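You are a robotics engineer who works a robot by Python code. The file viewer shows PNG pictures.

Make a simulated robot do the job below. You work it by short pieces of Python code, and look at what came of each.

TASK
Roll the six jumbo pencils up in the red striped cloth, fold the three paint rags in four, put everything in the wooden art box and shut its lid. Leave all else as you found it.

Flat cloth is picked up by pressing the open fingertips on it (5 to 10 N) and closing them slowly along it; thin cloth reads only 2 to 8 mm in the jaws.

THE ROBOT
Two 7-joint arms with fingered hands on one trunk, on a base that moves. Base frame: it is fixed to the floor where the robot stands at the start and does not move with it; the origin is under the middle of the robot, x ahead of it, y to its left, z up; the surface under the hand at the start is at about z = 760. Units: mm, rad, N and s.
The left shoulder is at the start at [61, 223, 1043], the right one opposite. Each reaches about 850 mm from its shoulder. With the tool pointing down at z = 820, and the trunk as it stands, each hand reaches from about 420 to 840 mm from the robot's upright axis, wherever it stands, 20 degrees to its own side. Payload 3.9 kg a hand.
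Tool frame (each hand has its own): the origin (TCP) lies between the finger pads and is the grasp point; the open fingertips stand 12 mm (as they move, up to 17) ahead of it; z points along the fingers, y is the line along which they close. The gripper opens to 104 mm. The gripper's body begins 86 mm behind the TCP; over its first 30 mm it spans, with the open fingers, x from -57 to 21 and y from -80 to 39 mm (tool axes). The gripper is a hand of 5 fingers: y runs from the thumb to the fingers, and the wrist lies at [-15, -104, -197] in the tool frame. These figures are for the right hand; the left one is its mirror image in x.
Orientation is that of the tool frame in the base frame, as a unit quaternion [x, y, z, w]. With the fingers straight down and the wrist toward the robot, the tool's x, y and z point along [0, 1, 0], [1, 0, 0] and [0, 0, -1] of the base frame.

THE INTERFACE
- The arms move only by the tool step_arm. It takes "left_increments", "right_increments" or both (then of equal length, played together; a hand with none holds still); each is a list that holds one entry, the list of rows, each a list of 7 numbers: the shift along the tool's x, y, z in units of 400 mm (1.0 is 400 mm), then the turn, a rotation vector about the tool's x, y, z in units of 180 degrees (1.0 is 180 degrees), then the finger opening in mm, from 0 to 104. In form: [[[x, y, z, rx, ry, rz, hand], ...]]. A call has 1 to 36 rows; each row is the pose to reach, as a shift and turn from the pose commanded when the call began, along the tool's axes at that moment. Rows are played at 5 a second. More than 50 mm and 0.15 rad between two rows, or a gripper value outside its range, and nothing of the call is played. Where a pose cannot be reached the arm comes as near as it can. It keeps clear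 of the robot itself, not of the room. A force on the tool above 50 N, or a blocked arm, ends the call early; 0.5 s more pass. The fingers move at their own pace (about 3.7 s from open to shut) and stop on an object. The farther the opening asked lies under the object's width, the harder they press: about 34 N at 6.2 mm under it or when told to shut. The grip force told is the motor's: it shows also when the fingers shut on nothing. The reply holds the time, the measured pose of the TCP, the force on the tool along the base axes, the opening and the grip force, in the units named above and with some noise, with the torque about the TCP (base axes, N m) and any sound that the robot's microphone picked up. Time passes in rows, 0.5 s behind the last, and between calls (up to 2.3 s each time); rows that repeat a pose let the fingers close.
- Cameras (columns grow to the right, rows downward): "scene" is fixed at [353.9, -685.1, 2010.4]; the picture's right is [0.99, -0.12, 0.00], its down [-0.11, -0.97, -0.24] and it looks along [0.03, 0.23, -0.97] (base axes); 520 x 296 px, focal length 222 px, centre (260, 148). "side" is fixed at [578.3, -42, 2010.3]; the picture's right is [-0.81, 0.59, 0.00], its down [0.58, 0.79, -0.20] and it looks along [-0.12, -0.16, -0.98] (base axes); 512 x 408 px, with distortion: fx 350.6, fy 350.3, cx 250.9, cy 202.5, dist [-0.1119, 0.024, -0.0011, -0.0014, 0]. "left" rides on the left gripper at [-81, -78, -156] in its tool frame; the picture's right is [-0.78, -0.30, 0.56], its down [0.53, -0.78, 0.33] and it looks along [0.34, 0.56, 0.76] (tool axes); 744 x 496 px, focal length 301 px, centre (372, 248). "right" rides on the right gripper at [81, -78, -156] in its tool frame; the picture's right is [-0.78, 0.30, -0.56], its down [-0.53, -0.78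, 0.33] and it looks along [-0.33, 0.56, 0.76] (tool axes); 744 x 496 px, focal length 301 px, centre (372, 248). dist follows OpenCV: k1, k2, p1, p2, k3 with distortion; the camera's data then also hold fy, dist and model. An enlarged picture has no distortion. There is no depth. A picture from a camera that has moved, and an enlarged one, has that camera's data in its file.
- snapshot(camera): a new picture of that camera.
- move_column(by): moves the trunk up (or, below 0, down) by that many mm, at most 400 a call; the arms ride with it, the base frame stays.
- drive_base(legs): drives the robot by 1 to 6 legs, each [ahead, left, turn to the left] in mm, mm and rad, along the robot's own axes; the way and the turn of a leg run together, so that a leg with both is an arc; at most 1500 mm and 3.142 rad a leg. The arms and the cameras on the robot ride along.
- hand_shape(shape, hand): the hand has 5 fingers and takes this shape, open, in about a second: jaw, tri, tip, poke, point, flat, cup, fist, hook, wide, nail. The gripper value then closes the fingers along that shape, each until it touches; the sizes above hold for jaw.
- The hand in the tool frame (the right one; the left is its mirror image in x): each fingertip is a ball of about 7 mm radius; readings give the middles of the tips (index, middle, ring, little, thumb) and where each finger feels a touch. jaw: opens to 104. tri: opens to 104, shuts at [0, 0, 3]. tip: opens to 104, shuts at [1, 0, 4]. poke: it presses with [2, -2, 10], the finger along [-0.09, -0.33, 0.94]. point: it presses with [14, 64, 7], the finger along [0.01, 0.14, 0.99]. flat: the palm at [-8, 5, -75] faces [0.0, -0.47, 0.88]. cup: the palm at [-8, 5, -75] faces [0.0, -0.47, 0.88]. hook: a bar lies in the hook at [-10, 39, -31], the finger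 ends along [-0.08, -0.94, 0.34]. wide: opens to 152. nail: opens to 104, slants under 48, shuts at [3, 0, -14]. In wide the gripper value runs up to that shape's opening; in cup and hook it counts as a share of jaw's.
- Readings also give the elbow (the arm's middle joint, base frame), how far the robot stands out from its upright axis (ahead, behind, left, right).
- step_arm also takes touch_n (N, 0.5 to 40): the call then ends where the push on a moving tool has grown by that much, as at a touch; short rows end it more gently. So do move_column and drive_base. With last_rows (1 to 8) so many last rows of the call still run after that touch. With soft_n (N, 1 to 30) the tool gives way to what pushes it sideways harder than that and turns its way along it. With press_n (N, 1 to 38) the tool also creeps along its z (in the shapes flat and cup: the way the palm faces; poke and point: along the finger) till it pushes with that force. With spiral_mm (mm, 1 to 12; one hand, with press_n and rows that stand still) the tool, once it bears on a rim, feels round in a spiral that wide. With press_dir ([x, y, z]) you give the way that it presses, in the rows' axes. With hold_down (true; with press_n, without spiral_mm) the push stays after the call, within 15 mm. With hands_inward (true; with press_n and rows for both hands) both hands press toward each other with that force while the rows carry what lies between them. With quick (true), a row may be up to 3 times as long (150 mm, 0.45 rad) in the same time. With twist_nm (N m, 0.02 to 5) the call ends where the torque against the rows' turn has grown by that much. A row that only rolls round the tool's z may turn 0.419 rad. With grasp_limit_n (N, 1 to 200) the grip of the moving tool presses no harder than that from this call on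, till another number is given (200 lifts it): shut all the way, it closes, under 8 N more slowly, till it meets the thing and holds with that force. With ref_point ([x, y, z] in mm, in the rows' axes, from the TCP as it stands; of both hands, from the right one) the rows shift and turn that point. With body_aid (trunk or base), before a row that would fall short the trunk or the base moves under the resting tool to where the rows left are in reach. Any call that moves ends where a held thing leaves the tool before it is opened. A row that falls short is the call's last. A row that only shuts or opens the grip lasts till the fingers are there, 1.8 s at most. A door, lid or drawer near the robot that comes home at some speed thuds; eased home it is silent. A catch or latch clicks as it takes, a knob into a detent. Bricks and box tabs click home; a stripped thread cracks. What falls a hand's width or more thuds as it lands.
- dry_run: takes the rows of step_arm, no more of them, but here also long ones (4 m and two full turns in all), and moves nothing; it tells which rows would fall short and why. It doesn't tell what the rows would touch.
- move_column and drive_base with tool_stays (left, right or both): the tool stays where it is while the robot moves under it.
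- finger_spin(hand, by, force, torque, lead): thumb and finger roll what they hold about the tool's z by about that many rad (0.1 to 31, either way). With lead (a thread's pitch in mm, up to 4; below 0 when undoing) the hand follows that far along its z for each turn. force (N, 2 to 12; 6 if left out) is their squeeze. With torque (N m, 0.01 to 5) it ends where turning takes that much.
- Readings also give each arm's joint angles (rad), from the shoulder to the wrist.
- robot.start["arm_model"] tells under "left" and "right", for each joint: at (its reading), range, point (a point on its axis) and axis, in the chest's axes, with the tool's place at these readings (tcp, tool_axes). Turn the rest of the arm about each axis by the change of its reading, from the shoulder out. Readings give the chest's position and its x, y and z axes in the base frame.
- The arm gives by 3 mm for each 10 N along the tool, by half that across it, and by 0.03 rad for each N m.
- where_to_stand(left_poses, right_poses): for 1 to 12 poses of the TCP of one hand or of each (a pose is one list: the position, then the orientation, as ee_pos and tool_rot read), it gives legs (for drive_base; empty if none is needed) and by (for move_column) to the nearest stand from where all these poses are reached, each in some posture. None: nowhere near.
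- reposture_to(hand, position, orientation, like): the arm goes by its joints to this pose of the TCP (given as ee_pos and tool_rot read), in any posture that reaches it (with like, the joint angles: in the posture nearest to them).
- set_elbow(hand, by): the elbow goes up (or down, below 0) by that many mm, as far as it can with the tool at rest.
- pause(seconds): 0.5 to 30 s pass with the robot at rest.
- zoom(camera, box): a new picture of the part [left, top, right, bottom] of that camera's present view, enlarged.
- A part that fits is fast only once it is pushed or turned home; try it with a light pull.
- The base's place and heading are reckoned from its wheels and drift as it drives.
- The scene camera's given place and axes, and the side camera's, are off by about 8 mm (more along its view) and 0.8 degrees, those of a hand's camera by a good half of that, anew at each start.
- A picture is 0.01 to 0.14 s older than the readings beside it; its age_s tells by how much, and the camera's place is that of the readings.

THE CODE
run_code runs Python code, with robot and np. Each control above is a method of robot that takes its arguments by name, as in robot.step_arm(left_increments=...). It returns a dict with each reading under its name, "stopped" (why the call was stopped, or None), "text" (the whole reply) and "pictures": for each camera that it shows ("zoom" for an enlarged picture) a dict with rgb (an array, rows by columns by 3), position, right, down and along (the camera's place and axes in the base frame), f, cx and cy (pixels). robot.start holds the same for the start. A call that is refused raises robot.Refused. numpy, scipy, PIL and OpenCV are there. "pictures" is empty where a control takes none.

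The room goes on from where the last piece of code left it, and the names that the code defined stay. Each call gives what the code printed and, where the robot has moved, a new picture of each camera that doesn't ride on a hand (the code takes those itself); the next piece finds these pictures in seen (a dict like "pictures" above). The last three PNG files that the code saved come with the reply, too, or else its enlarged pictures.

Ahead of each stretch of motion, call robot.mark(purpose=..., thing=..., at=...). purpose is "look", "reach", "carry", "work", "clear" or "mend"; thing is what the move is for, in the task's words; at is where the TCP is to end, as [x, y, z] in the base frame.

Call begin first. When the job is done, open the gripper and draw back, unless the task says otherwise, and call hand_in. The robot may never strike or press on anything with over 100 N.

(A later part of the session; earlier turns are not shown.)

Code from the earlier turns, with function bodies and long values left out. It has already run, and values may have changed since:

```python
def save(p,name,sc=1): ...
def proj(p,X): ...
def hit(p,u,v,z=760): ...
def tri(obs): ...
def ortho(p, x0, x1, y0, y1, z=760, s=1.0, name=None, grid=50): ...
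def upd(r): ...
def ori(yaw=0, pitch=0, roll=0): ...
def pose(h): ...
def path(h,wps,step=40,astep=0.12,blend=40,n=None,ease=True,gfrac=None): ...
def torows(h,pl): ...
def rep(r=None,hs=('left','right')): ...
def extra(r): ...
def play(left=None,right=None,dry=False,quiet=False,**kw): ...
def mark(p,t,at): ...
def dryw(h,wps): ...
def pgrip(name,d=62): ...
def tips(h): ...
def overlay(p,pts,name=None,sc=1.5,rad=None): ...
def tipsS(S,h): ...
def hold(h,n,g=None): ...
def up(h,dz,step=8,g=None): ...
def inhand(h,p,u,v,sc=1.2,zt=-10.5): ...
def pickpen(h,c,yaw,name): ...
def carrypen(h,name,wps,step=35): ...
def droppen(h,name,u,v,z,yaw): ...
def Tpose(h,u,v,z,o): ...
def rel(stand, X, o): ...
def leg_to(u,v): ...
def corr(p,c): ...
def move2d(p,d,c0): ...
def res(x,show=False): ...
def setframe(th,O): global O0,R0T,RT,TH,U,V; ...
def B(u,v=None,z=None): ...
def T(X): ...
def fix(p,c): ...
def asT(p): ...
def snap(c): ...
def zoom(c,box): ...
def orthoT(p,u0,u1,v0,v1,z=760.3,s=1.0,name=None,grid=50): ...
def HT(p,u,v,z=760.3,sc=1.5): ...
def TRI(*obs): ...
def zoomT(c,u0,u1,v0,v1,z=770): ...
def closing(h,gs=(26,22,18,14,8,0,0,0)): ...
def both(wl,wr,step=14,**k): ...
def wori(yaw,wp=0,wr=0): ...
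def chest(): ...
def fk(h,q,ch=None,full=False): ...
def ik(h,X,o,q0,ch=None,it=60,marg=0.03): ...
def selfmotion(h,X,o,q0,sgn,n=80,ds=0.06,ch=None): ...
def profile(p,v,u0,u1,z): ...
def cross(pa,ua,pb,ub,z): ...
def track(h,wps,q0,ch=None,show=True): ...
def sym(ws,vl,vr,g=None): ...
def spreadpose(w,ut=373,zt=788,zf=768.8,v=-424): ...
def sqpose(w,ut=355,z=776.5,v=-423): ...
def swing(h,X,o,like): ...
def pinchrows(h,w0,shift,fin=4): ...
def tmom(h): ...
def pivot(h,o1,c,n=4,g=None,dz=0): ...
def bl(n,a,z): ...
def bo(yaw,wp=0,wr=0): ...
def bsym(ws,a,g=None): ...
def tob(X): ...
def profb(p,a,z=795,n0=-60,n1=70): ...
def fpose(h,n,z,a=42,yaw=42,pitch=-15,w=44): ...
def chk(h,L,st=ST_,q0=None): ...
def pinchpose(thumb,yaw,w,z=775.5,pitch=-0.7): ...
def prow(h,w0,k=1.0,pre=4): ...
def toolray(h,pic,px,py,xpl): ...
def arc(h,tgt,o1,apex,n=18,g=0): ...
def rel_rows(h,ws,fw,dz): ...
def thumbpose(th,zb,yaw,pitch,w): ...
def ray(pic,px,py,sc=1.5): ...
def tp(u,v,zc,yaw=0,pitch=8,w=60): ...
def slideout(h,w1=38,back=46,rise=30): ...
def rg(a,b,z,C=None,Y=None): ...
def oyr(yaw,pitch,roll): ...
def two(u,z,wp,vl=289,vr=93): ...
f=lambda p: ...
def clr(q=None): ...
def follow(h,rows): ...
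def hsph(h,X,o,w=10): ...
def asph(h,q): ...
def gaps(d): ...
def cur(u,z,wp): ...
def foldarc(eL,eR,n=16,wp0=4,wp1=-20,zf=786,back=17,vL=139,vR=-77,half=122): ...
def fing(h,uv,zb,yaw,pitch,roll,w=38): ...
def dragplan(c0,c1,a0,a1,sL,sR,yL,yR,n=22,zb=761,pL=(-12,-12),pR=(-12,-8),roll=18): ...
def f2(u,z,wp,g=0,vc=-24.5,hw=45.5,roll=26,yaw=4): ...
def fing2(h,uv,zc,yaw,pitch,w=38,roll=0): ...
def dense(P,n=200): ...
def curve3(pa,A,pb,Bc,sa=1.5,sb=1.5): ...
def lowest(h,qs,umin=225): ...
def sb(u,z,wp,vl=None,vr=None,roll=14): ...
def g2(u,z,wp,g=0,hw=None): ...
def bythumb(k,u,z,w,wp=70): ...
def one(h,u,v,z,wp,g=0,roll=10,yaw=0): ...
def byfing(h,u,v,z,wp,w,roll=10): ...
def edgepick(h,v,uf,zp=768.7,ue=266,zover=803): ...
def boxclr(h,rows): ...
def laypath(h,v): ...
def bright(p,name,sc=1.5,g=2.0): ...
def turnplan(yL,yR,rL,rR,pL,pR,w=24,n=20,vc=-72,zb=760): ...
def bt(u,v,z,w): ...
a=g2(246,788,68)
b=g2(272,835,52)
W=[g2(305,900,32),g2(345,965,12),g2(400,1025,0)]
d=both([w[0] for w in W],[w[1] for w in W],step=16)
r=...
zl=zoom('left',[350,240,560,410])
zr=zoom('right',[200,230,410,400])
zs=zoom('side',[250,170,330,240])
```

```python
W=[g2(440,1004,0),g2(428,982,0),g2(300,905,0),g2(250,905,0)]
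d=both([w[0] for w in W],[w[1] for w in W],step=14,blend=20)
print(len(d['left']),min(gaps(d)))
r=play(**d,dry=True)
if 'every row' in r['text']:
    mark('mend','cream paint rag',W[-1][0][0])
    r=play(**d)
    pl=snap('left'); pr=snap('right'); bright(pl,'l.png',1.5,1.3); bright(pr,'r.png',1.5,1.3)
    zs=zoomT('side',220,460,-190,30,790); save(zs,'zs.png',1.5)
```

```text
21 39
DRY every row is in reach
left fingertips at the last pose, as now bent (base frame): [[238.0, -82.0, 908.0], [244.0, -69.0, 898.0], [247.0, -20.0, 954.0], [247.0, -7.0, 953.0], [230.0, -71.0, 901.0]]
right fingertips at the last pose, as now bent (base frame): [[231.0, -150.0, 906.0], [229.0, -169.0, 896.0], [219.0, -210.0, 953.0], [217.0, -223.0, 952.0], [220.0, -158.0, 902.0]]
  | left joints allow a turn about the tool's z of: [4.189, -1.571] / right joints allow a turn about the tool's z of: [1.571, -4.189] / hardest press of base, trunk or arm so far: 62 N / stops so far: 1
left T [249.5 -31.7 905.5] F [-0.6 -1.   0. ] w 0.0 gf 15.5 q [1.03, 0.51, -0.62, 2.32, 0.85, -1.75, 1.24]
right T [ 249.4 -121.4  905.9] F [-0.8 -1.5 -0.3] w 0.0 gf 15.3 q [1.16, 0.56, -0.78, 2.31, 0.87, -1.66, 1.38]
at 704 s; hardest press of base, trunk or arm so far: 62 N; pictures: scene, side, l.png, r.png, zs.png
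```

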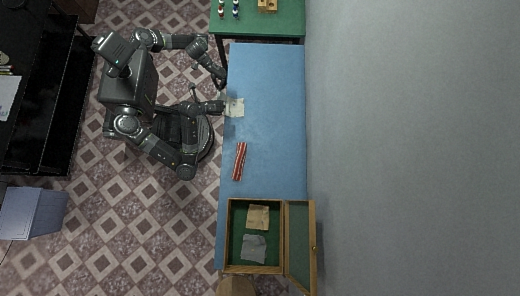

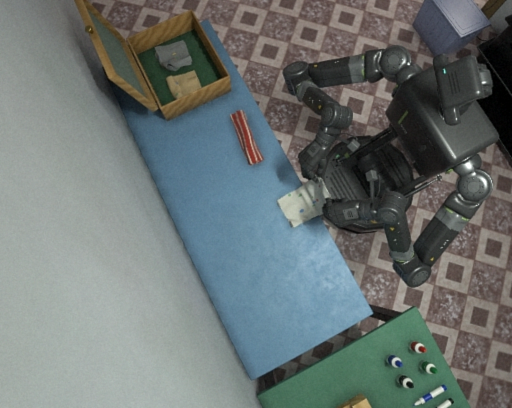

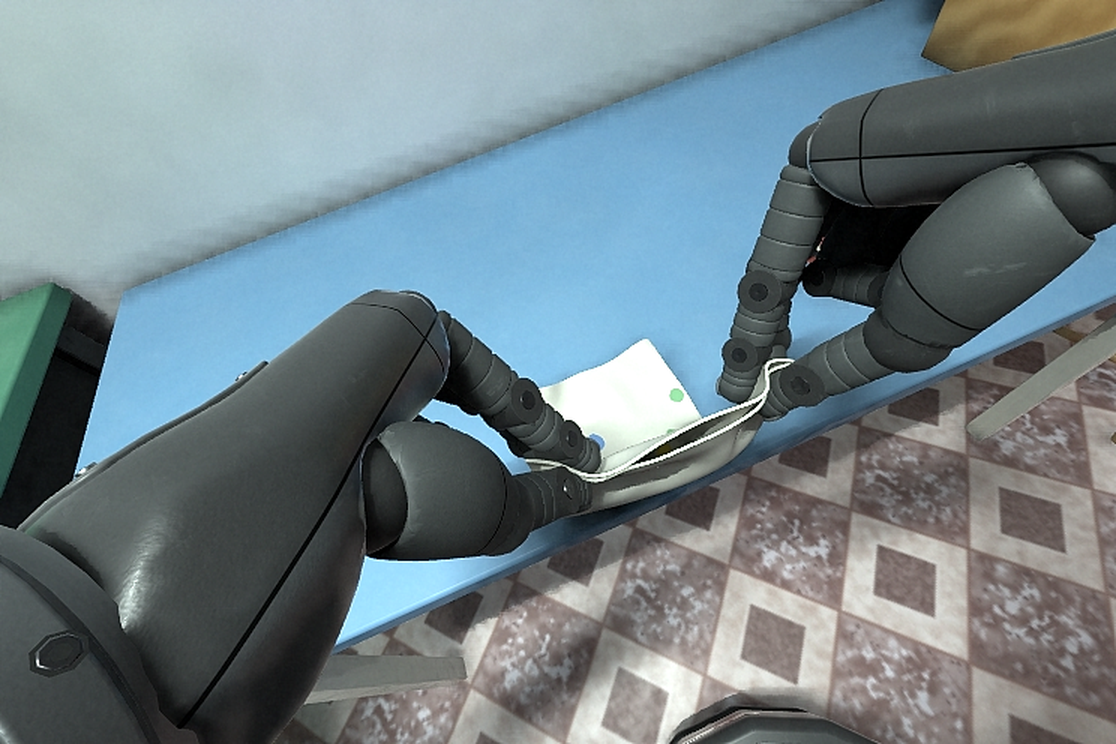

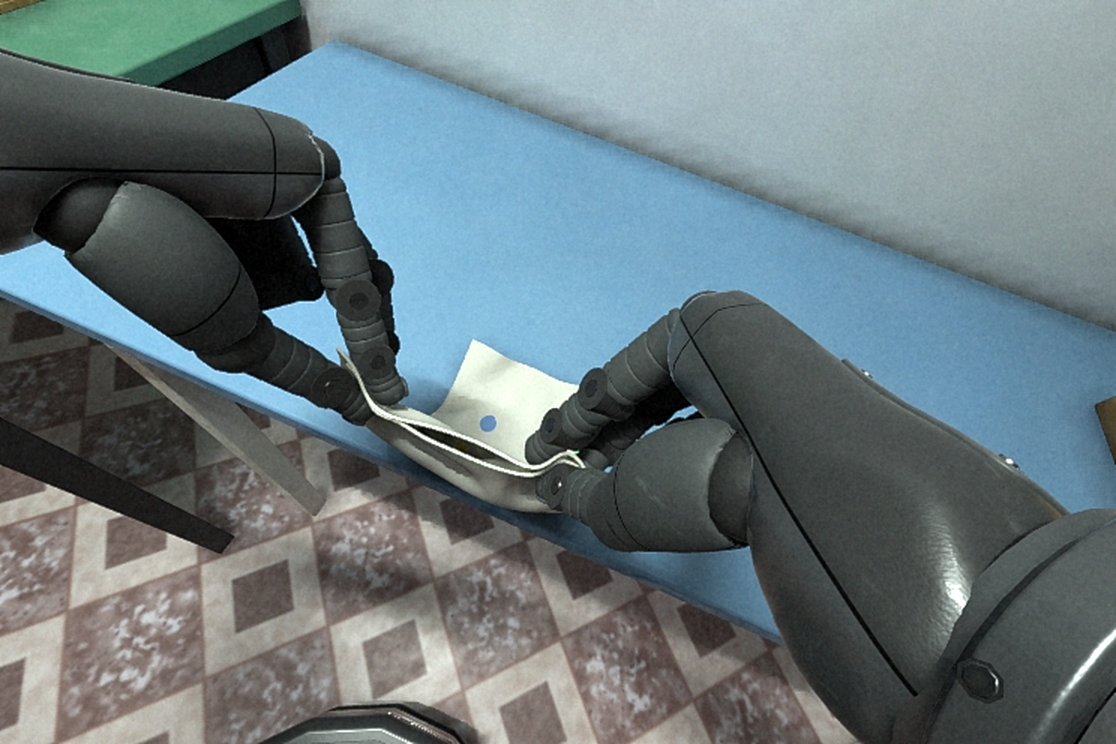

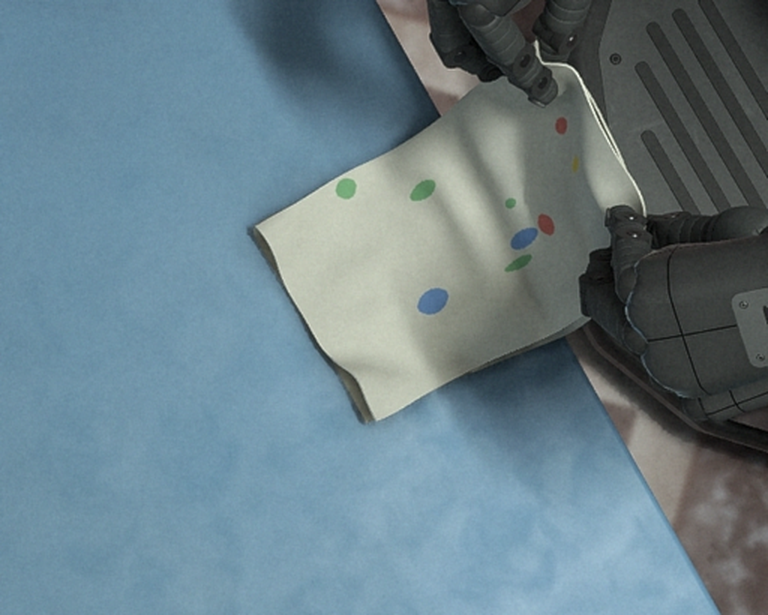

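```python
print('side FR',HT(zs,252,228,764),'FL',HT(zs,372,422,764))
print('left cam FR',HT(pl,646,339,766),'right cam FL',HT(pr,473,340,766))
print('FR tri',TRI((zs,254,227,1.5),(pl,646,339,1.5)),'FL tri',TRI((zs,374,420,1.5),(pr,473,340,1.5)))
print('table edge side',HT(zs,440,115,759.3),HT(zs,570,340,759.3))
print('right side at edge',HT(zs,440,120,790))
zl=zoom('left',[330,200,560,370]); zr=zoom('right',[200,200,430,370])
print('top corner L',TRI((pl,528,459,1.5),(pr,338,348,1.5)),'top corner R',TRI((pl,797,361,1.5),(pr,584,466,1.5)))
save(zl,'zl.png',1.5); save(zr,'zr.png',1.5)
```

```text
side FR [ 376.7 -147.4  764. ] FL [371.2 -32.5 764. ]
left cam FR [ 380.6 -138.4  766. ] right cam FL [377.5 -17.5 766. ]
FR tri (array([ 377.6, -141.9,  769.8]), [4.688957593332163, 4.688957593332187]) FL tri (array([370.3, -27.1, 780.7]), [5.329183963084569, 5.329183963084566])
table edge side [ 262.  -155.1  759.3] [261.8 -22.6 759.3]
right side at edge [ 271.1 -148.   790. ]
top corner L (array([250. , -23.1, 921.9]), [0.5418904390994244, 0.5418904390992997]) top corner R (array([ 244. , -129.9,  922.2]), [0.589803505806766, 0.5898035058067068])
at 704 s; hardest press of base, trunk or arm so far: 62 N; pictures: zl.png, zr.png
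```

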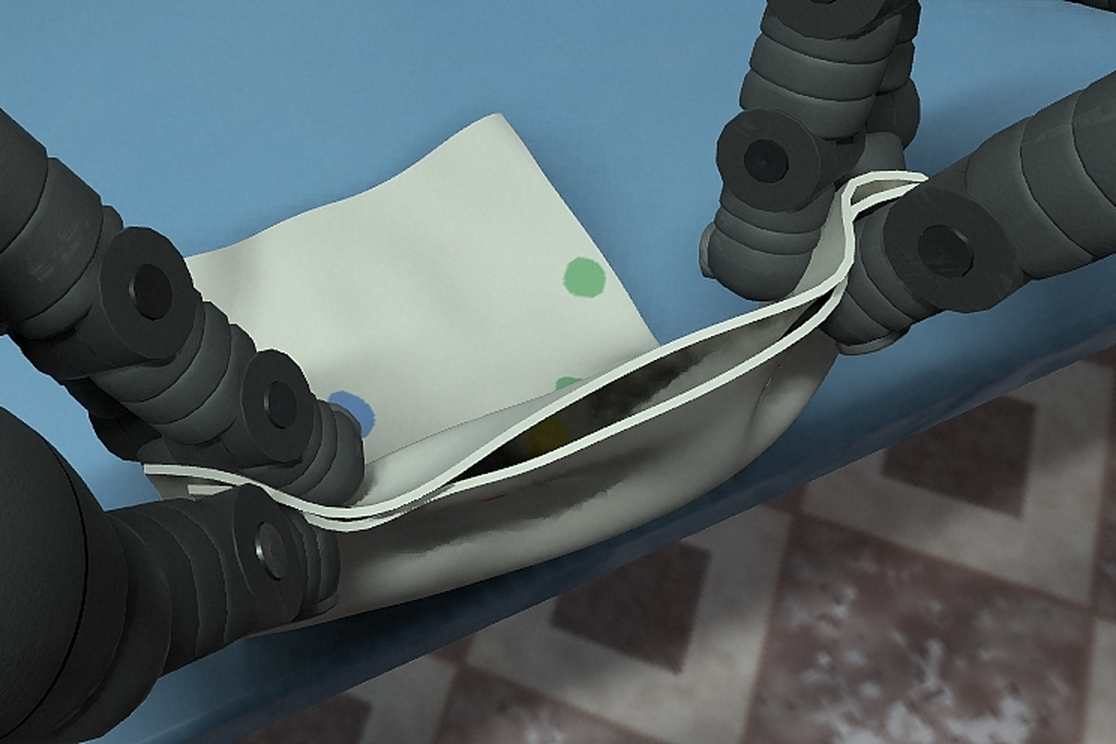

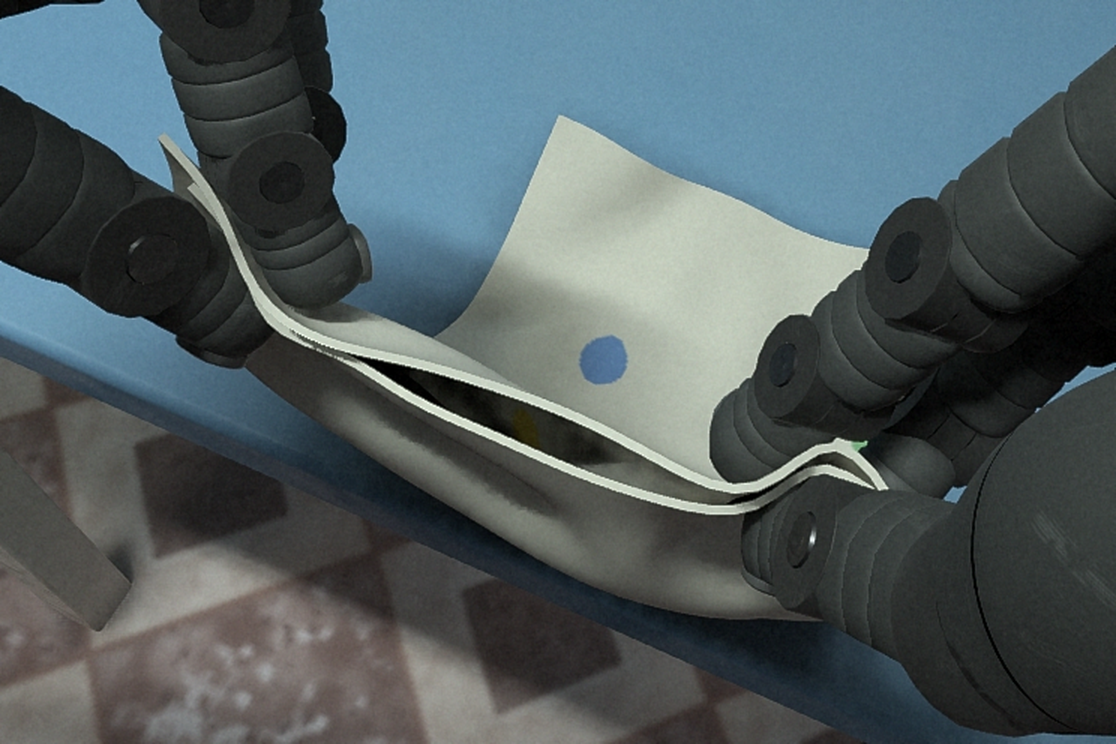

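```python
W=[g2(226,905,0)]
d=both([w[0] for w in W],[w[1] for w in W],step=10,blend=20)
r=play(**d,dry=True)
if 'every row' in r['text']:
    mark('mend','cream paint rag',W[-1][0][0])
    r=play(**d)
    zl=zoom('left',[330,180,560,350]); zr=zoom('right',[200,180,430,350])
    save(zl,'zl.png',1.5); save(zr,'zr.png',1.5)
    zs=zoomT('side',200,440,-190,30,790); save(zs,'zs.png',1.5)
```

```text
DRY every row is in reach
left fingertips at the last pose, as now bent (base frame): [[215.0, -79.0, 907.0], [221.0, -66.0, 897.0], [223.0, -17.0, 954.0], [224.0, -4.0, 953.0], [207.0, -68.0, 901.0]]
right fingertips at the last pose, as now bent (base frame): [[207.0, -148.0, 905.0], [206.0, -167.0, 895.0], [195.0, -208.0, 952.0], [193.0, -221.0, 951.0], [196.0, -156.0, 901.0]]
  | left joints allow a turn about the tool's z of: [4.363, -1.571] / right joints allow a turn about the tool's z of: [1.396, -4.363] / hardest press of base, trunk or arm so far: 62 N / stops so far: 1
left T [226.4 -32.6 905. ] F [-0.7 -1.1  0.2] w 0.0 gf 15.1 q [1.06, 0.56, -0.67, 2.4, 0.88, -1.74, 1.34]
right T [ 226.4 -123.1  905.2] F [-0.9 -1.4 -0.4] w 0.0 gf 15.2 q [1.15, 0.57, -0.78, 2.39, 0.87, -1.7, 1.43]
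at 705 s; hardest press of base, trunk or arm so far: 62 N; pictures: scene, side, zl.png, zr.png, zs.png
```

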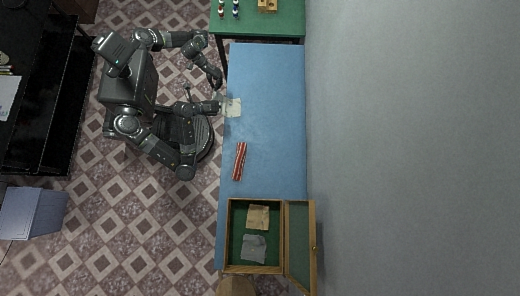

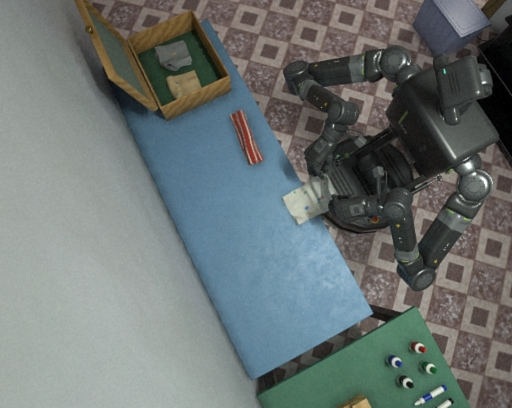

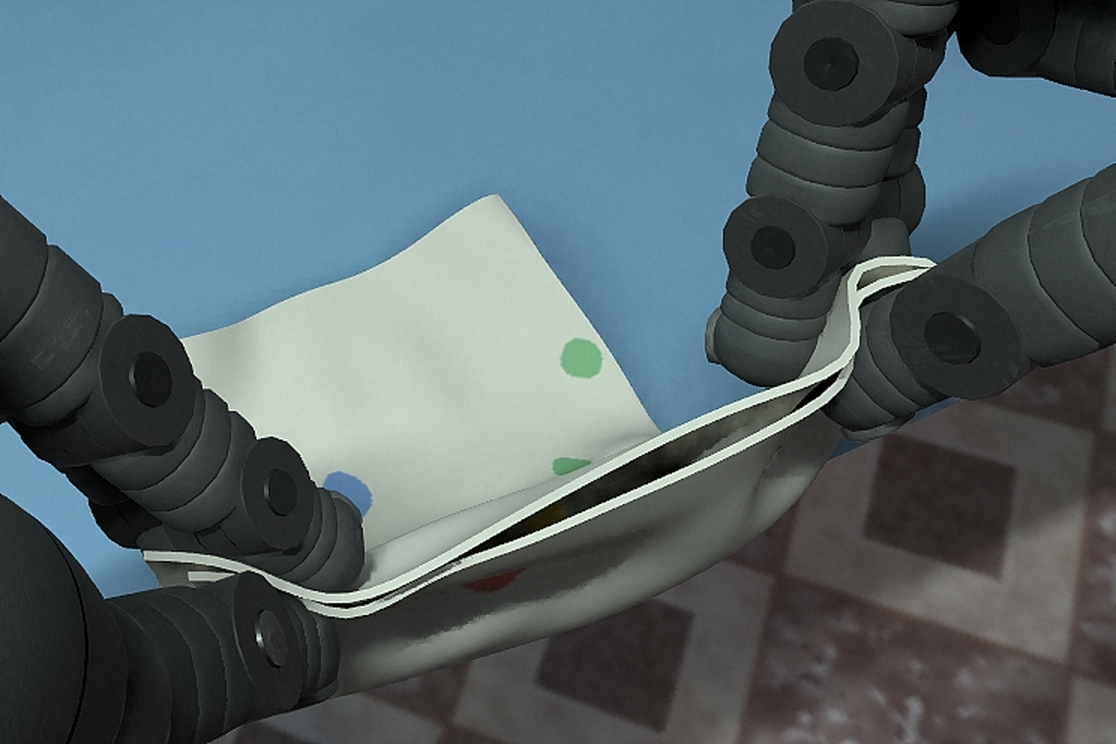

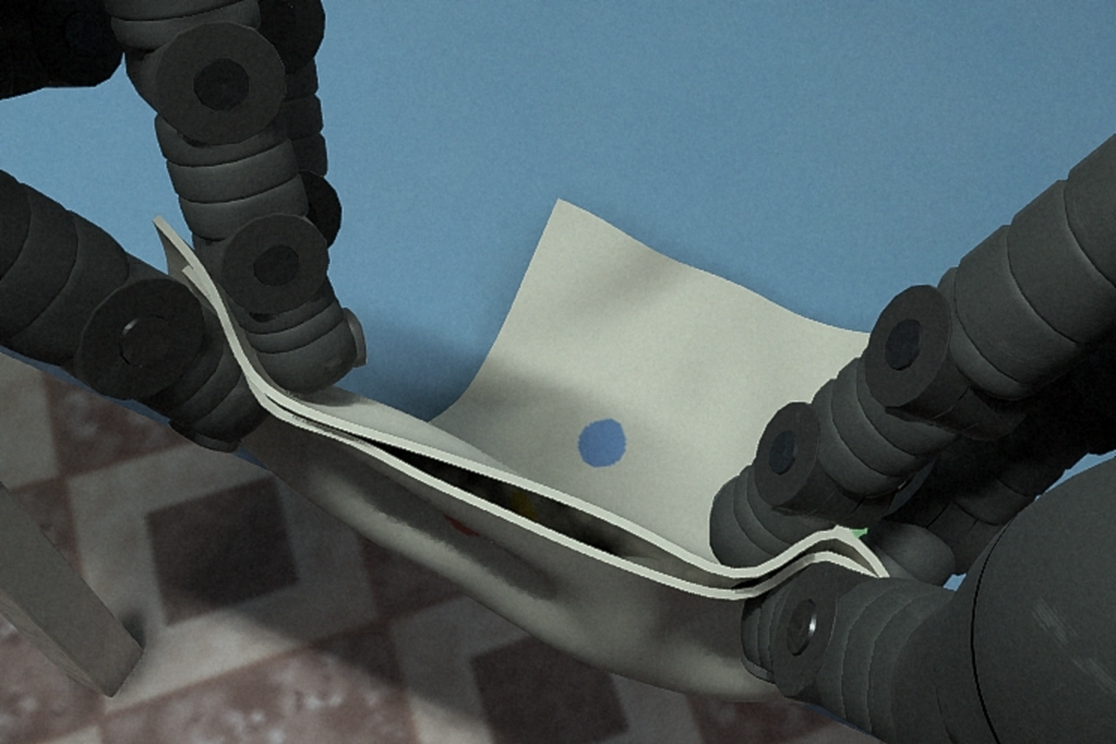

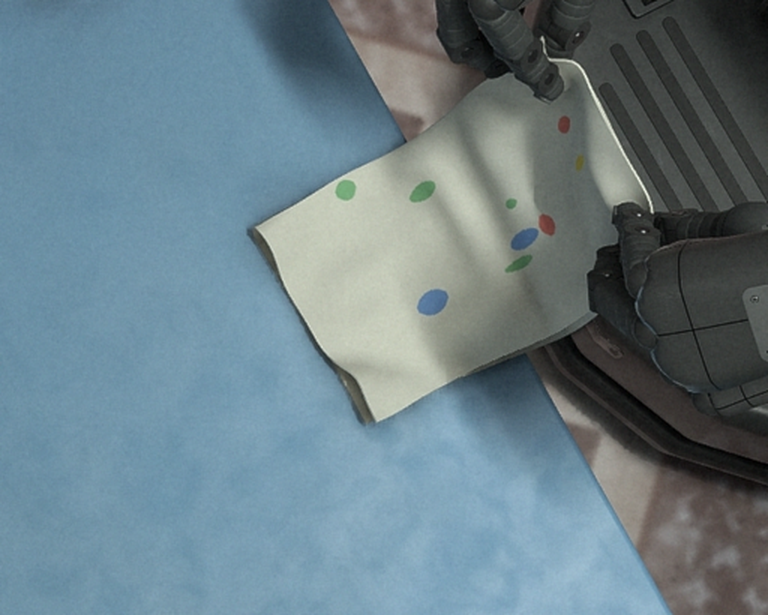

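```python
print('side FR',HT(zs,250,230,764),'FL',HT(zs,372,423,764))
print('left cam FR',HT(zl,497,194,768),'right cam FL',HT(zr,560,199,770))
VC2=-80.0
W=[g2(255,884,-5),g2(290,847,-12),g2(315,824,-17)]
d=both([w[0] for w in W],[w[1] for w in W],step=11,blend=20)
print(len(d['left']),min(gaps(d)))
r=play(**d,dry=True)
if 'every row' in r['text']:
    mark('mend','cream paint rag',W[-1][0][0])
    r=play(**d)
    pl=snap('left'); pr=snap('right'); save(pl,'l.png',1.5); save(pr,'r.png',1.5)
    zs=zoomT('side',200,440,-190,30,790); save(zs,'zs.png',1.5)
```

```text
side FR [ 356.4 -148.2  764. ] FL [350.1 -33.1 764. ]
left cam FR [ 357.6 -139.9  768. ] right cam FL [354.7 -19.8 770. ]
13 38
DRY every row is in reach
left fingertips at the last pose, as now bent (base frame): [[304.0, -93.0, 826.0], [306.0, -80.0, 816.0], [325.0, -33.0, 871.0], [326.0, -20.0, 871.0], [294.0, -82.0, 823.0]]
right fingertips at the last pose, as now bent (base frame): [[295.0, -163.0, 824.0], [290.0, -182.0, 813.0], [297.0, -225.0, 869.0], [295.0, -238.0, 869.0], [283.0, -171.0, 822.0]]
  | left joints allow a turn about the tool's z of: [2.793, -2.618] / right joints allow a turn about the tool's z of: [2.618, -2.793] / hardest press of base, trunk or arm so far: 62 N / stops so far: 1
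left T [314.8 -33.5 824.8] F [ 0.1 -1.   0.3] w 0.0 gf 14.9 q [1.04, 0.48, -0.72, 1.88, 0.97, -1.59, 1.1]
right T [ 314.8 -125.1  824.5] F [-1.6 -1.3 -1. ] w 0.0 gf 15.1 q [1.11, 0.51, -0.82, 1.87, 1.01, -1.52, 1.16]
at 708 s; hardest press of base, trunk or arm so far: 62 N; pictures: scene, side, l.png, r.png, zs.png
```

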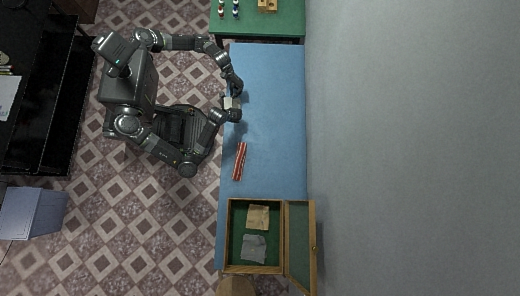

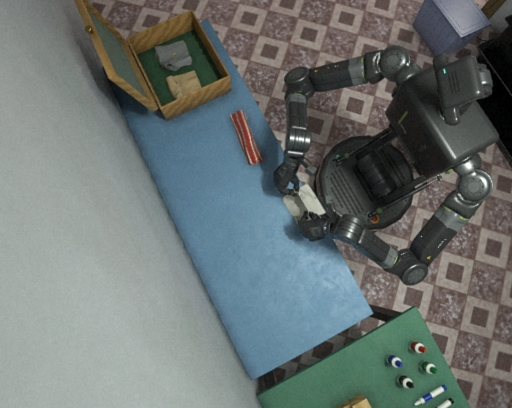

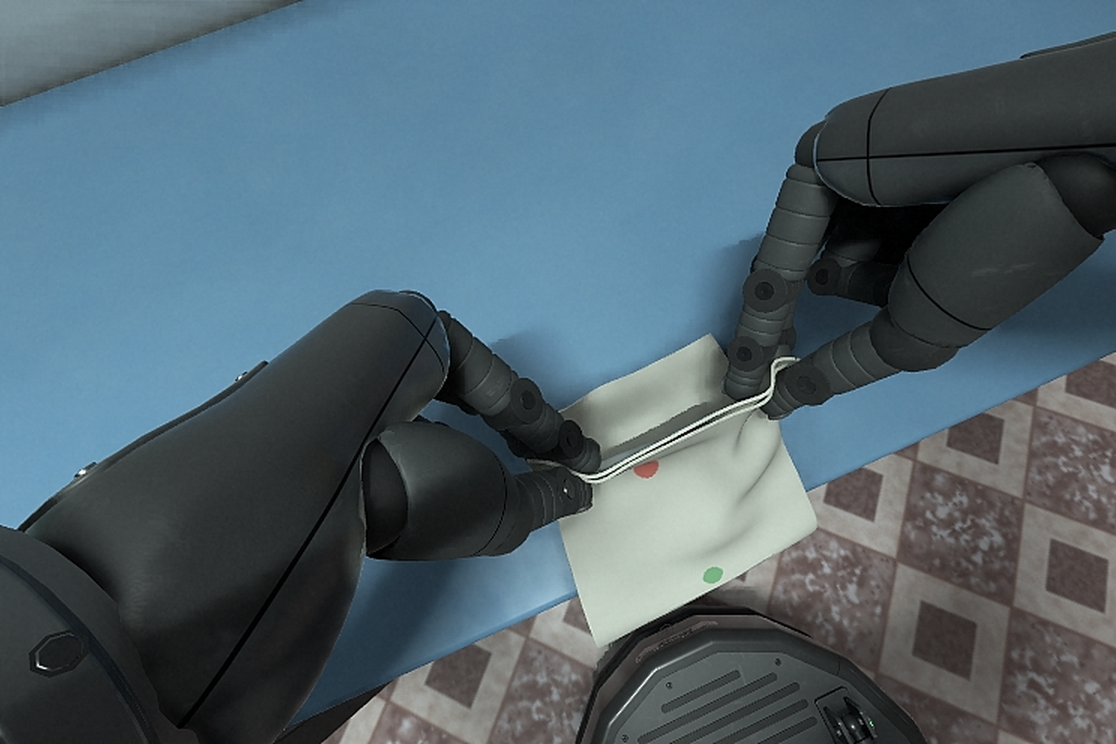

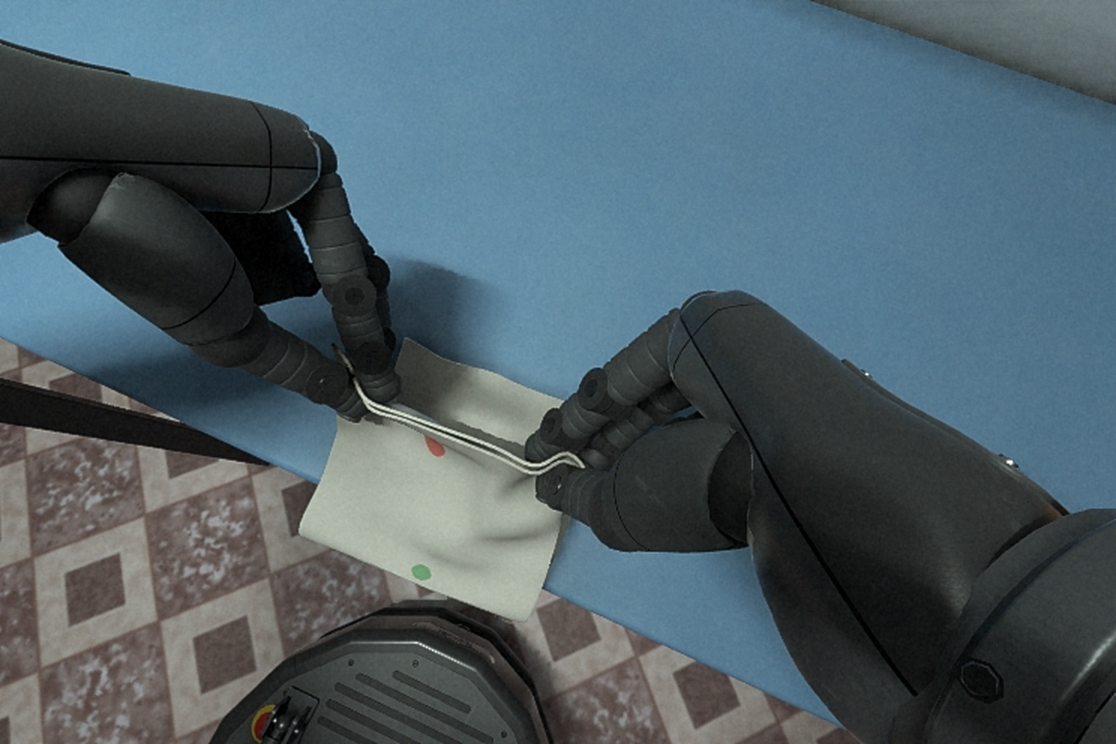

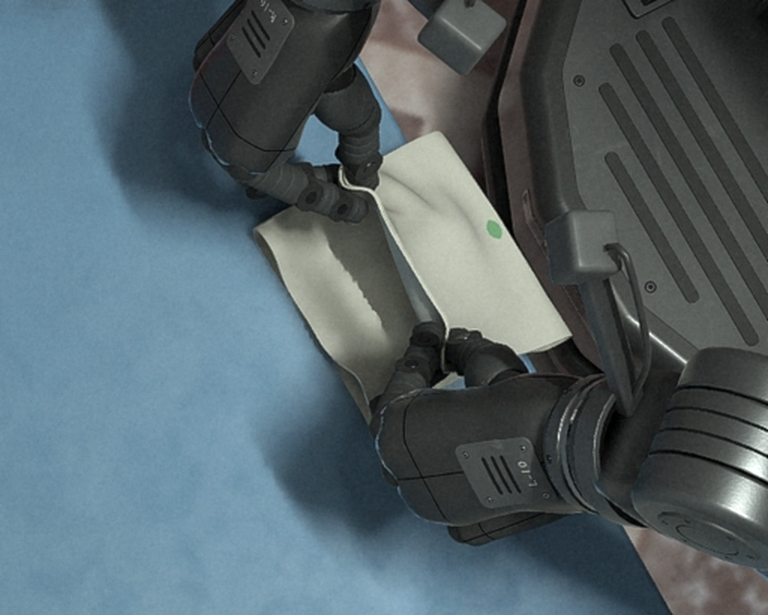

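```python
W=[g2(330,803,-21),g2(340,789,-24)]
d=both([w[0] for w in W],[w[1] for w in W],step=8,blend=20)
print(len(d['left']),min(gaps(d)))
r=play(**d,dry=True)
if 'every row' in r['text']:
    mark('mend','cream paint rag',W[-1][0][0])
    r=play(**d)
    zl=zoom('left',[310,190,600,440]); zr=zoom('right',[160,190,450,440])
    save(zl,'zl.png',1.5); save(zr,'zr.png',1.5)
    zs=zoomT('side',200,440,-190,30,790); save(zs,'zs.png',1.5)
    for h in('left','right'): print(h,[T(t) for t in tips(h)])
```

```text
7 39
DRY every row is in reach
left fingertips at the last pose, as now bent (base frame): [[328.0, -97.0, 791.0], [330.0, -85.0, 780.0], [356.0, -38.0, 833.0], [356.0, -25.0, 833.0], [319.0, -87.0, 788.0]]
right fingertips at the last pose, as now bent (base frame): [[320.0, -167.0, 788.0], [314.0, -185.0, 778.0], [327.0, -230.0, 832.0], [325.0, -243.0, 831.0], [308.0, -175.0, 788.0]]
  | left joints allow a turn about the tool's z of: [2.269, -1.92] / right joints allow a turn about the tool's z of: [1.92, -2.269] / hardest press of base, trunk or arm so far: 62 N / stops so far: 1
left T [340.6 -35.  788.7] F [ 0.2 -1.1  0.4] w 0.0 gf 14.9 q [1.05, 0.42, -0.74, 1.65, 1.02, -1.56, 1.0]
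right T [ 340.3 -125.2  788.8] F [-2.1 -1.4 -1. ] w 0.0 gf 14.6 q [1.12, 0.45, -0.84, 1.65, 1.06, -1.5, 1.06]
left [array([341.1, -45.5, 790.3]), array([340.9, -32.1, 779. ]), array([359.6,  16.9, 833.5]), array([358.6,  30.2, 832.9]), array([330.4, -36.5, 789.1])]
right [array([ 343. , -114.3,  787.9]), array([ 339.3, -134.7,  778.5]), array([ 358.9, -176.6,  832.1]), array([ 358.9, -188.9,  832.4]), array([ 332.3, -125.1,  788.3])]
at 710 s; hardest press of base, trunk or arm so far: 62 N; pictures: scene, side, zl.png, zr.png, zs.png
```

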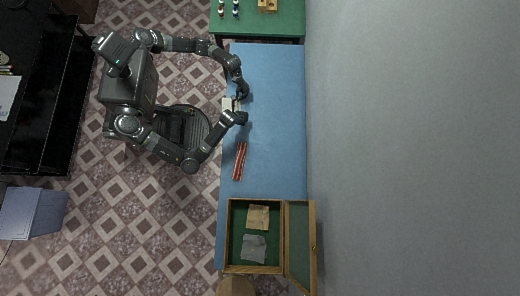

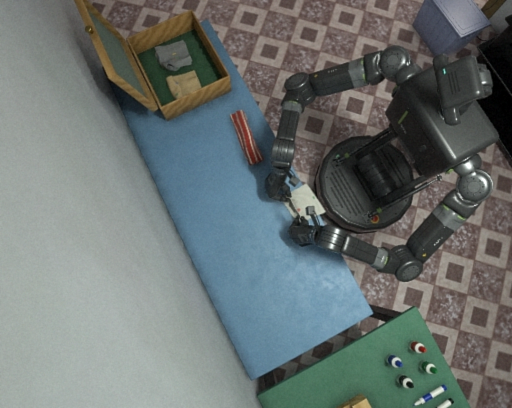

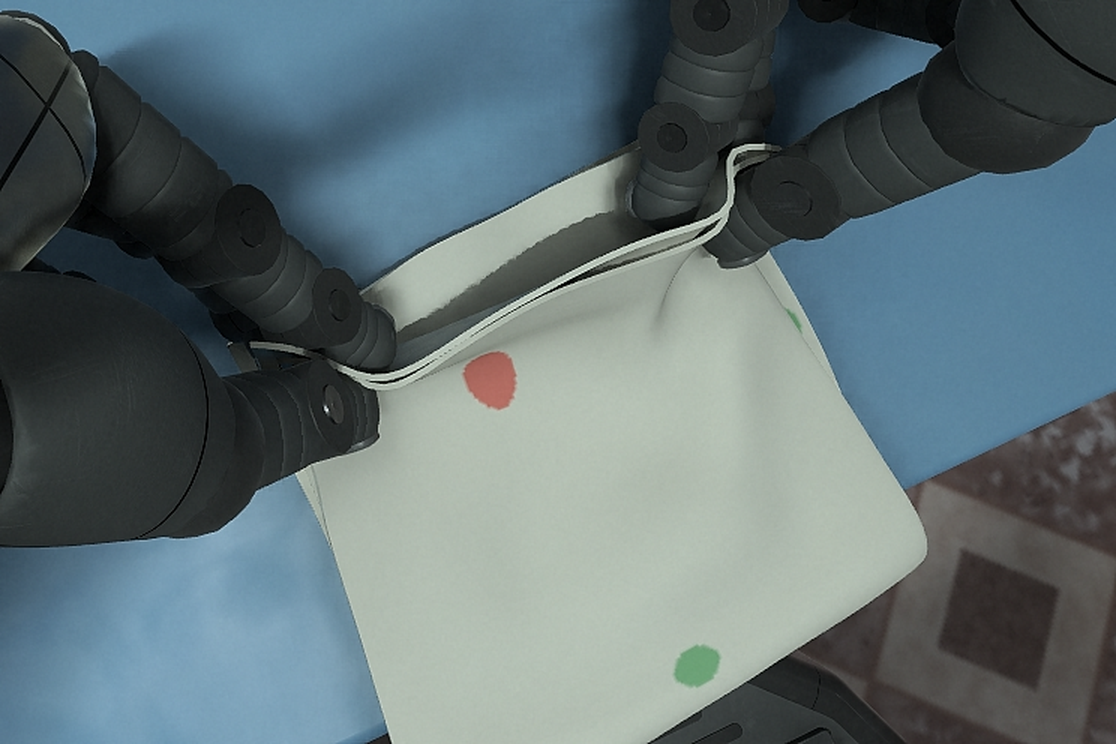

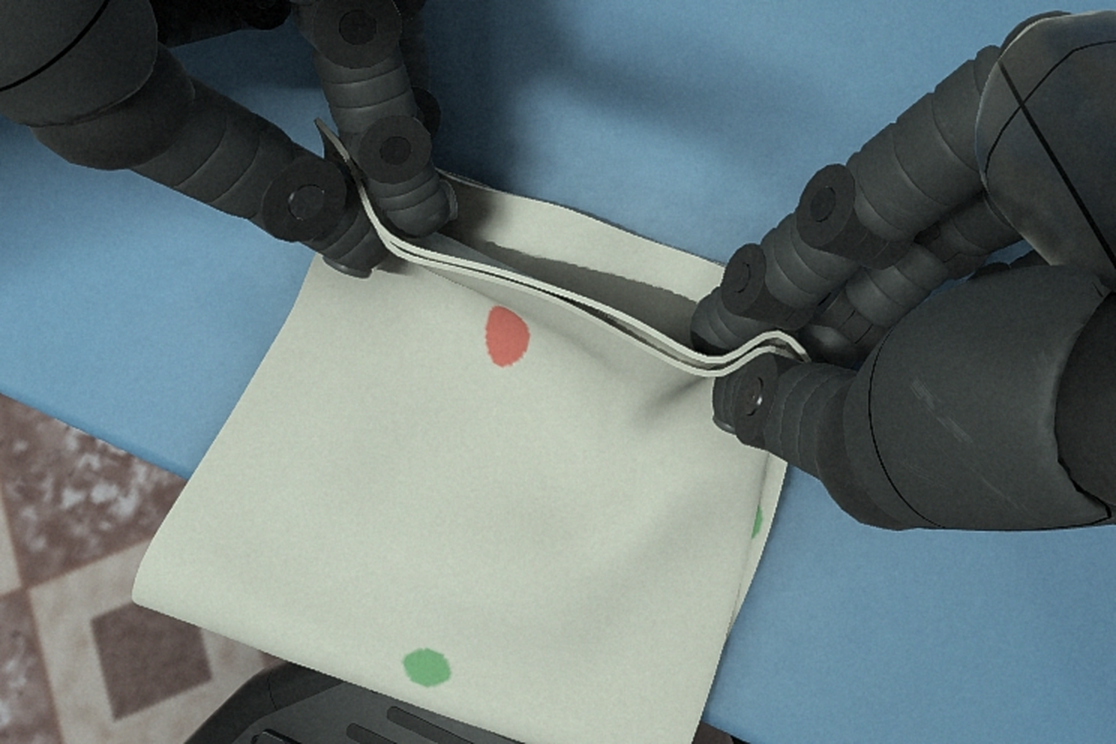

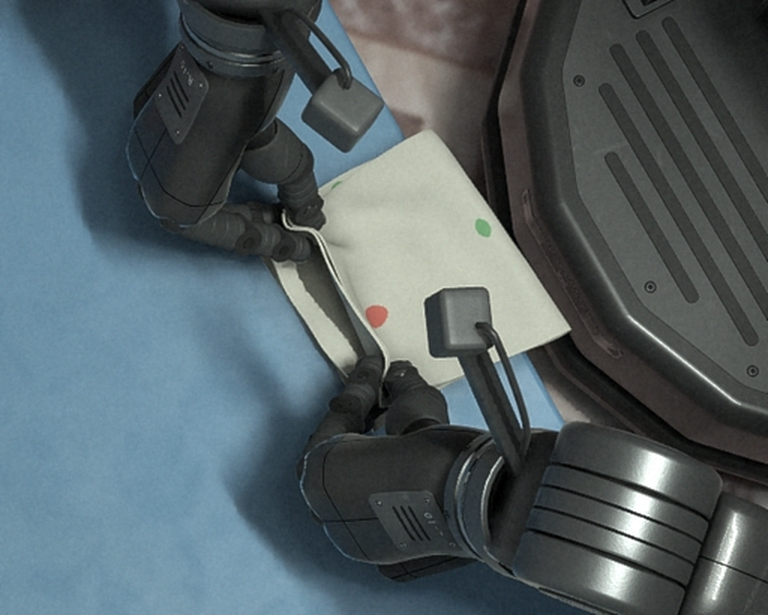

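```python
ws=[6,11.5,17,22.5,28,33,38,40]; fw=[2,5,9,13,17,19,18,10]; dz=[0,1,2,3,9,22,42,60]
d=dict(left=rel_rows('left',ws,fw,dz),right=rel_rows('right',ws,fw,dz))
r=play(**d,dry=True)
if 'every row' in r['text']:
    mark('clear','cream paint rag',d['left'][-1][0])
    r=play(**d)
    pl=snap('left'); pr=snap('right'); save(pl,'l.png',1.5); save(pr,'r.png',1.5)
    zs=zoomT('side',200,440,-190,30,790); save(zs,'zs.png',1.5)
```

```text
DRY every row is in reach
left fingertips at the last pose, as now bent (base frame): [[338.0, -99.0, 851.0], [340.0, -87.0, 840.0], [366.0, -41.0, 893.0], [366.0, -28.0, 893.0], [329.0, -89.0, 848.0]]
right fingertips at the last pose, as now bent (base frame): [[330.0, -168.0, 848.0], [324.0, -187.0, 838.0], [337.0, -231.0, 892.0], [335.0, -244.0, 891.0], [318.0, -176.0, 848.0]]
  | left joints allow a turn about the tool's z of: [2.094, -1.92] / right joints allow a turn about the tool's z of: [1.745, -2.269] / hardest press of base, trunk or arm so far: 62 N / stops so far: 1
left T [350.8 -35.4 848.5] F [ 0.5 -1.2  0.2] w 39.3 gf 0.1 q [1.17, 0.39, -0.7, 1.63, 1.08, -1.67, 1.02]
right T [ 350.9 -125.6  848.5] F [-1.5 -1.5 -1. ] w 38.4 gf 0.0 q [1.23, 0.42, -0.8, 1.62, 1.12, -1.61, 1.08]
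at 712 s; hardest press of base, trunk or arm so far: 62 N; pictures: scene, side, l.png, r.png, zs.png
```

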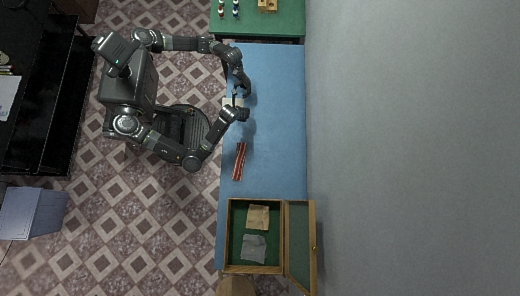

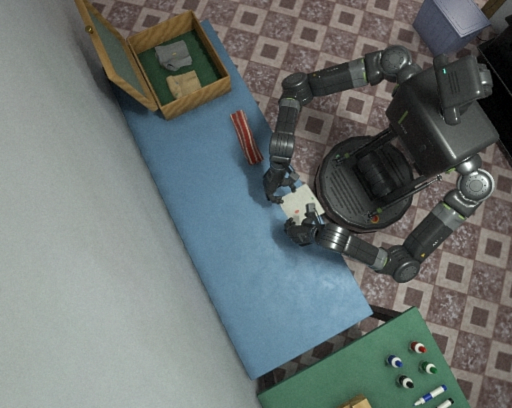

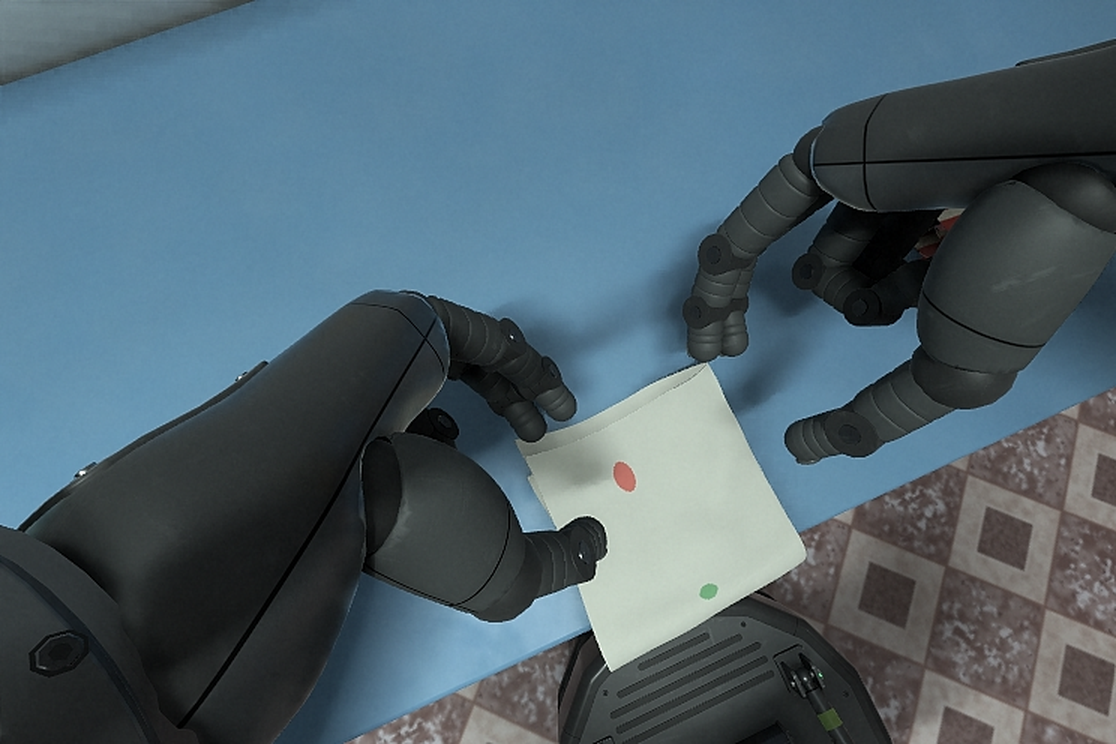

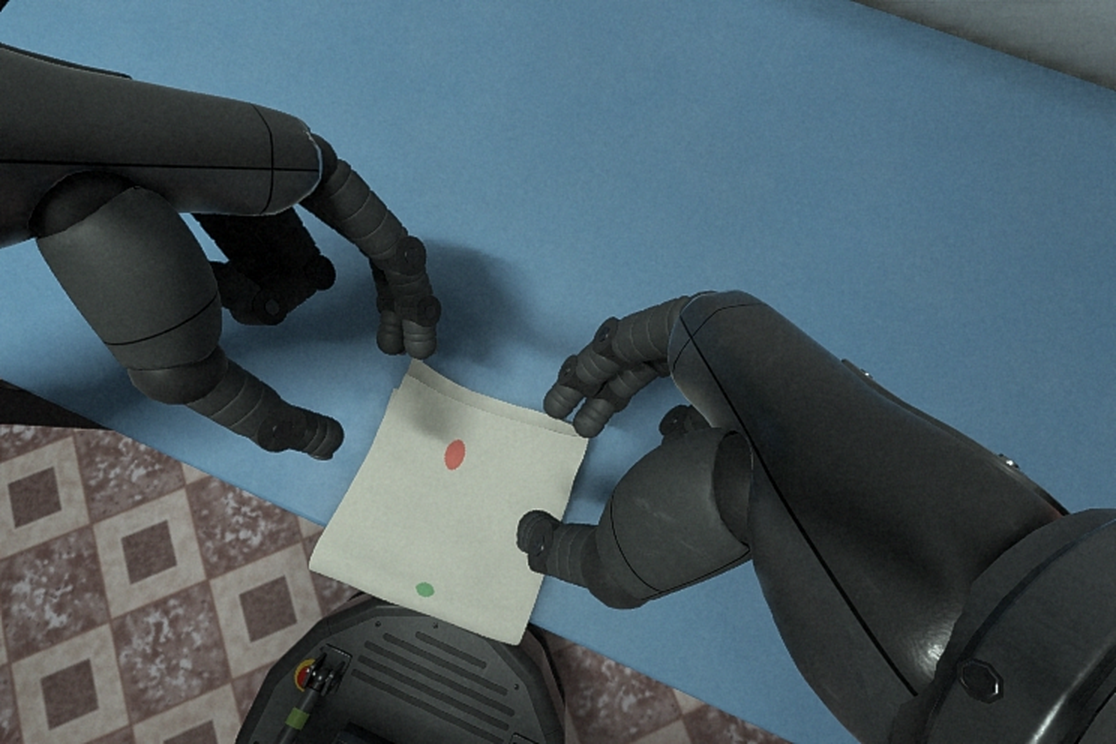

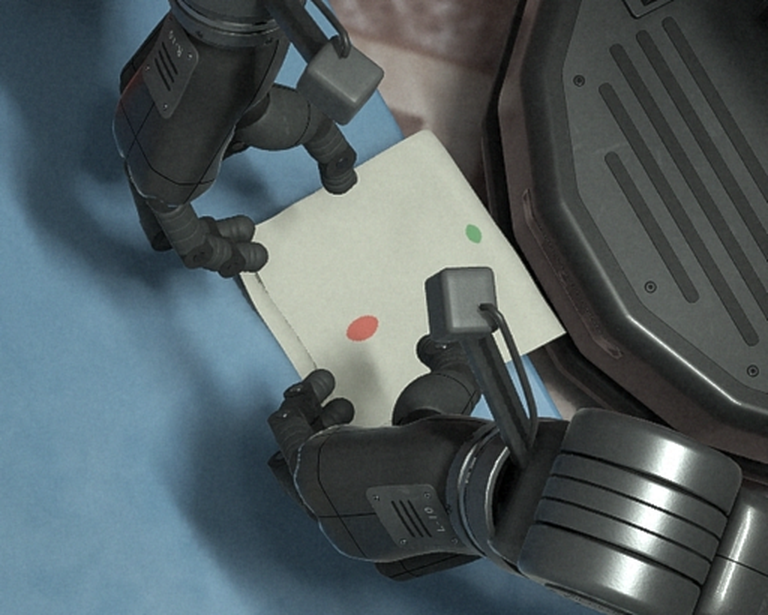

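```python
zl=zoom('left',[310,220,580,460]); zr=zoom('right',[170,215,440,455])
save(zl,'zl.png',1.5); save(zr,'zr.png',1.5)
print('NL',TRI((pl,612,671,1.5),(pr,309,569,1.5)),'NR',TRI((pl,806,555,1.5),(pr,519,645,1.5)))
print('FL',TRI((pl,516,437,1.5),(pr,413,360,1.5)),'FR',TRI((pl,707,363,1.5),(pr,588,438,1.5)))
zs=zoomT('side',270,470,-560,-240,780); save(zs,'zs.png',1.5)
print(zl['rgb'].shape)
```

```text
NL (array([241.1, -19.9, 766.5]), [0.31720959412577543, 0.3172095941257848]) NR (array([ 249.8, -144.7,  762.2]), [0.07621039196071147, 0.07621039196069808])
FL (array([373.6, -19. , 762.7]), [1.4569102785764856, 1.4569102785764723]) FR (array([ 369.4, -136. ,  779.4]), [0.41417425700667304, 0.41417425700653854])
(496, 744, 3)
at 712 s; hardest press of base, trunk or arm so far: 62 N; pictures: zl.png, zr.png, zs.png
```

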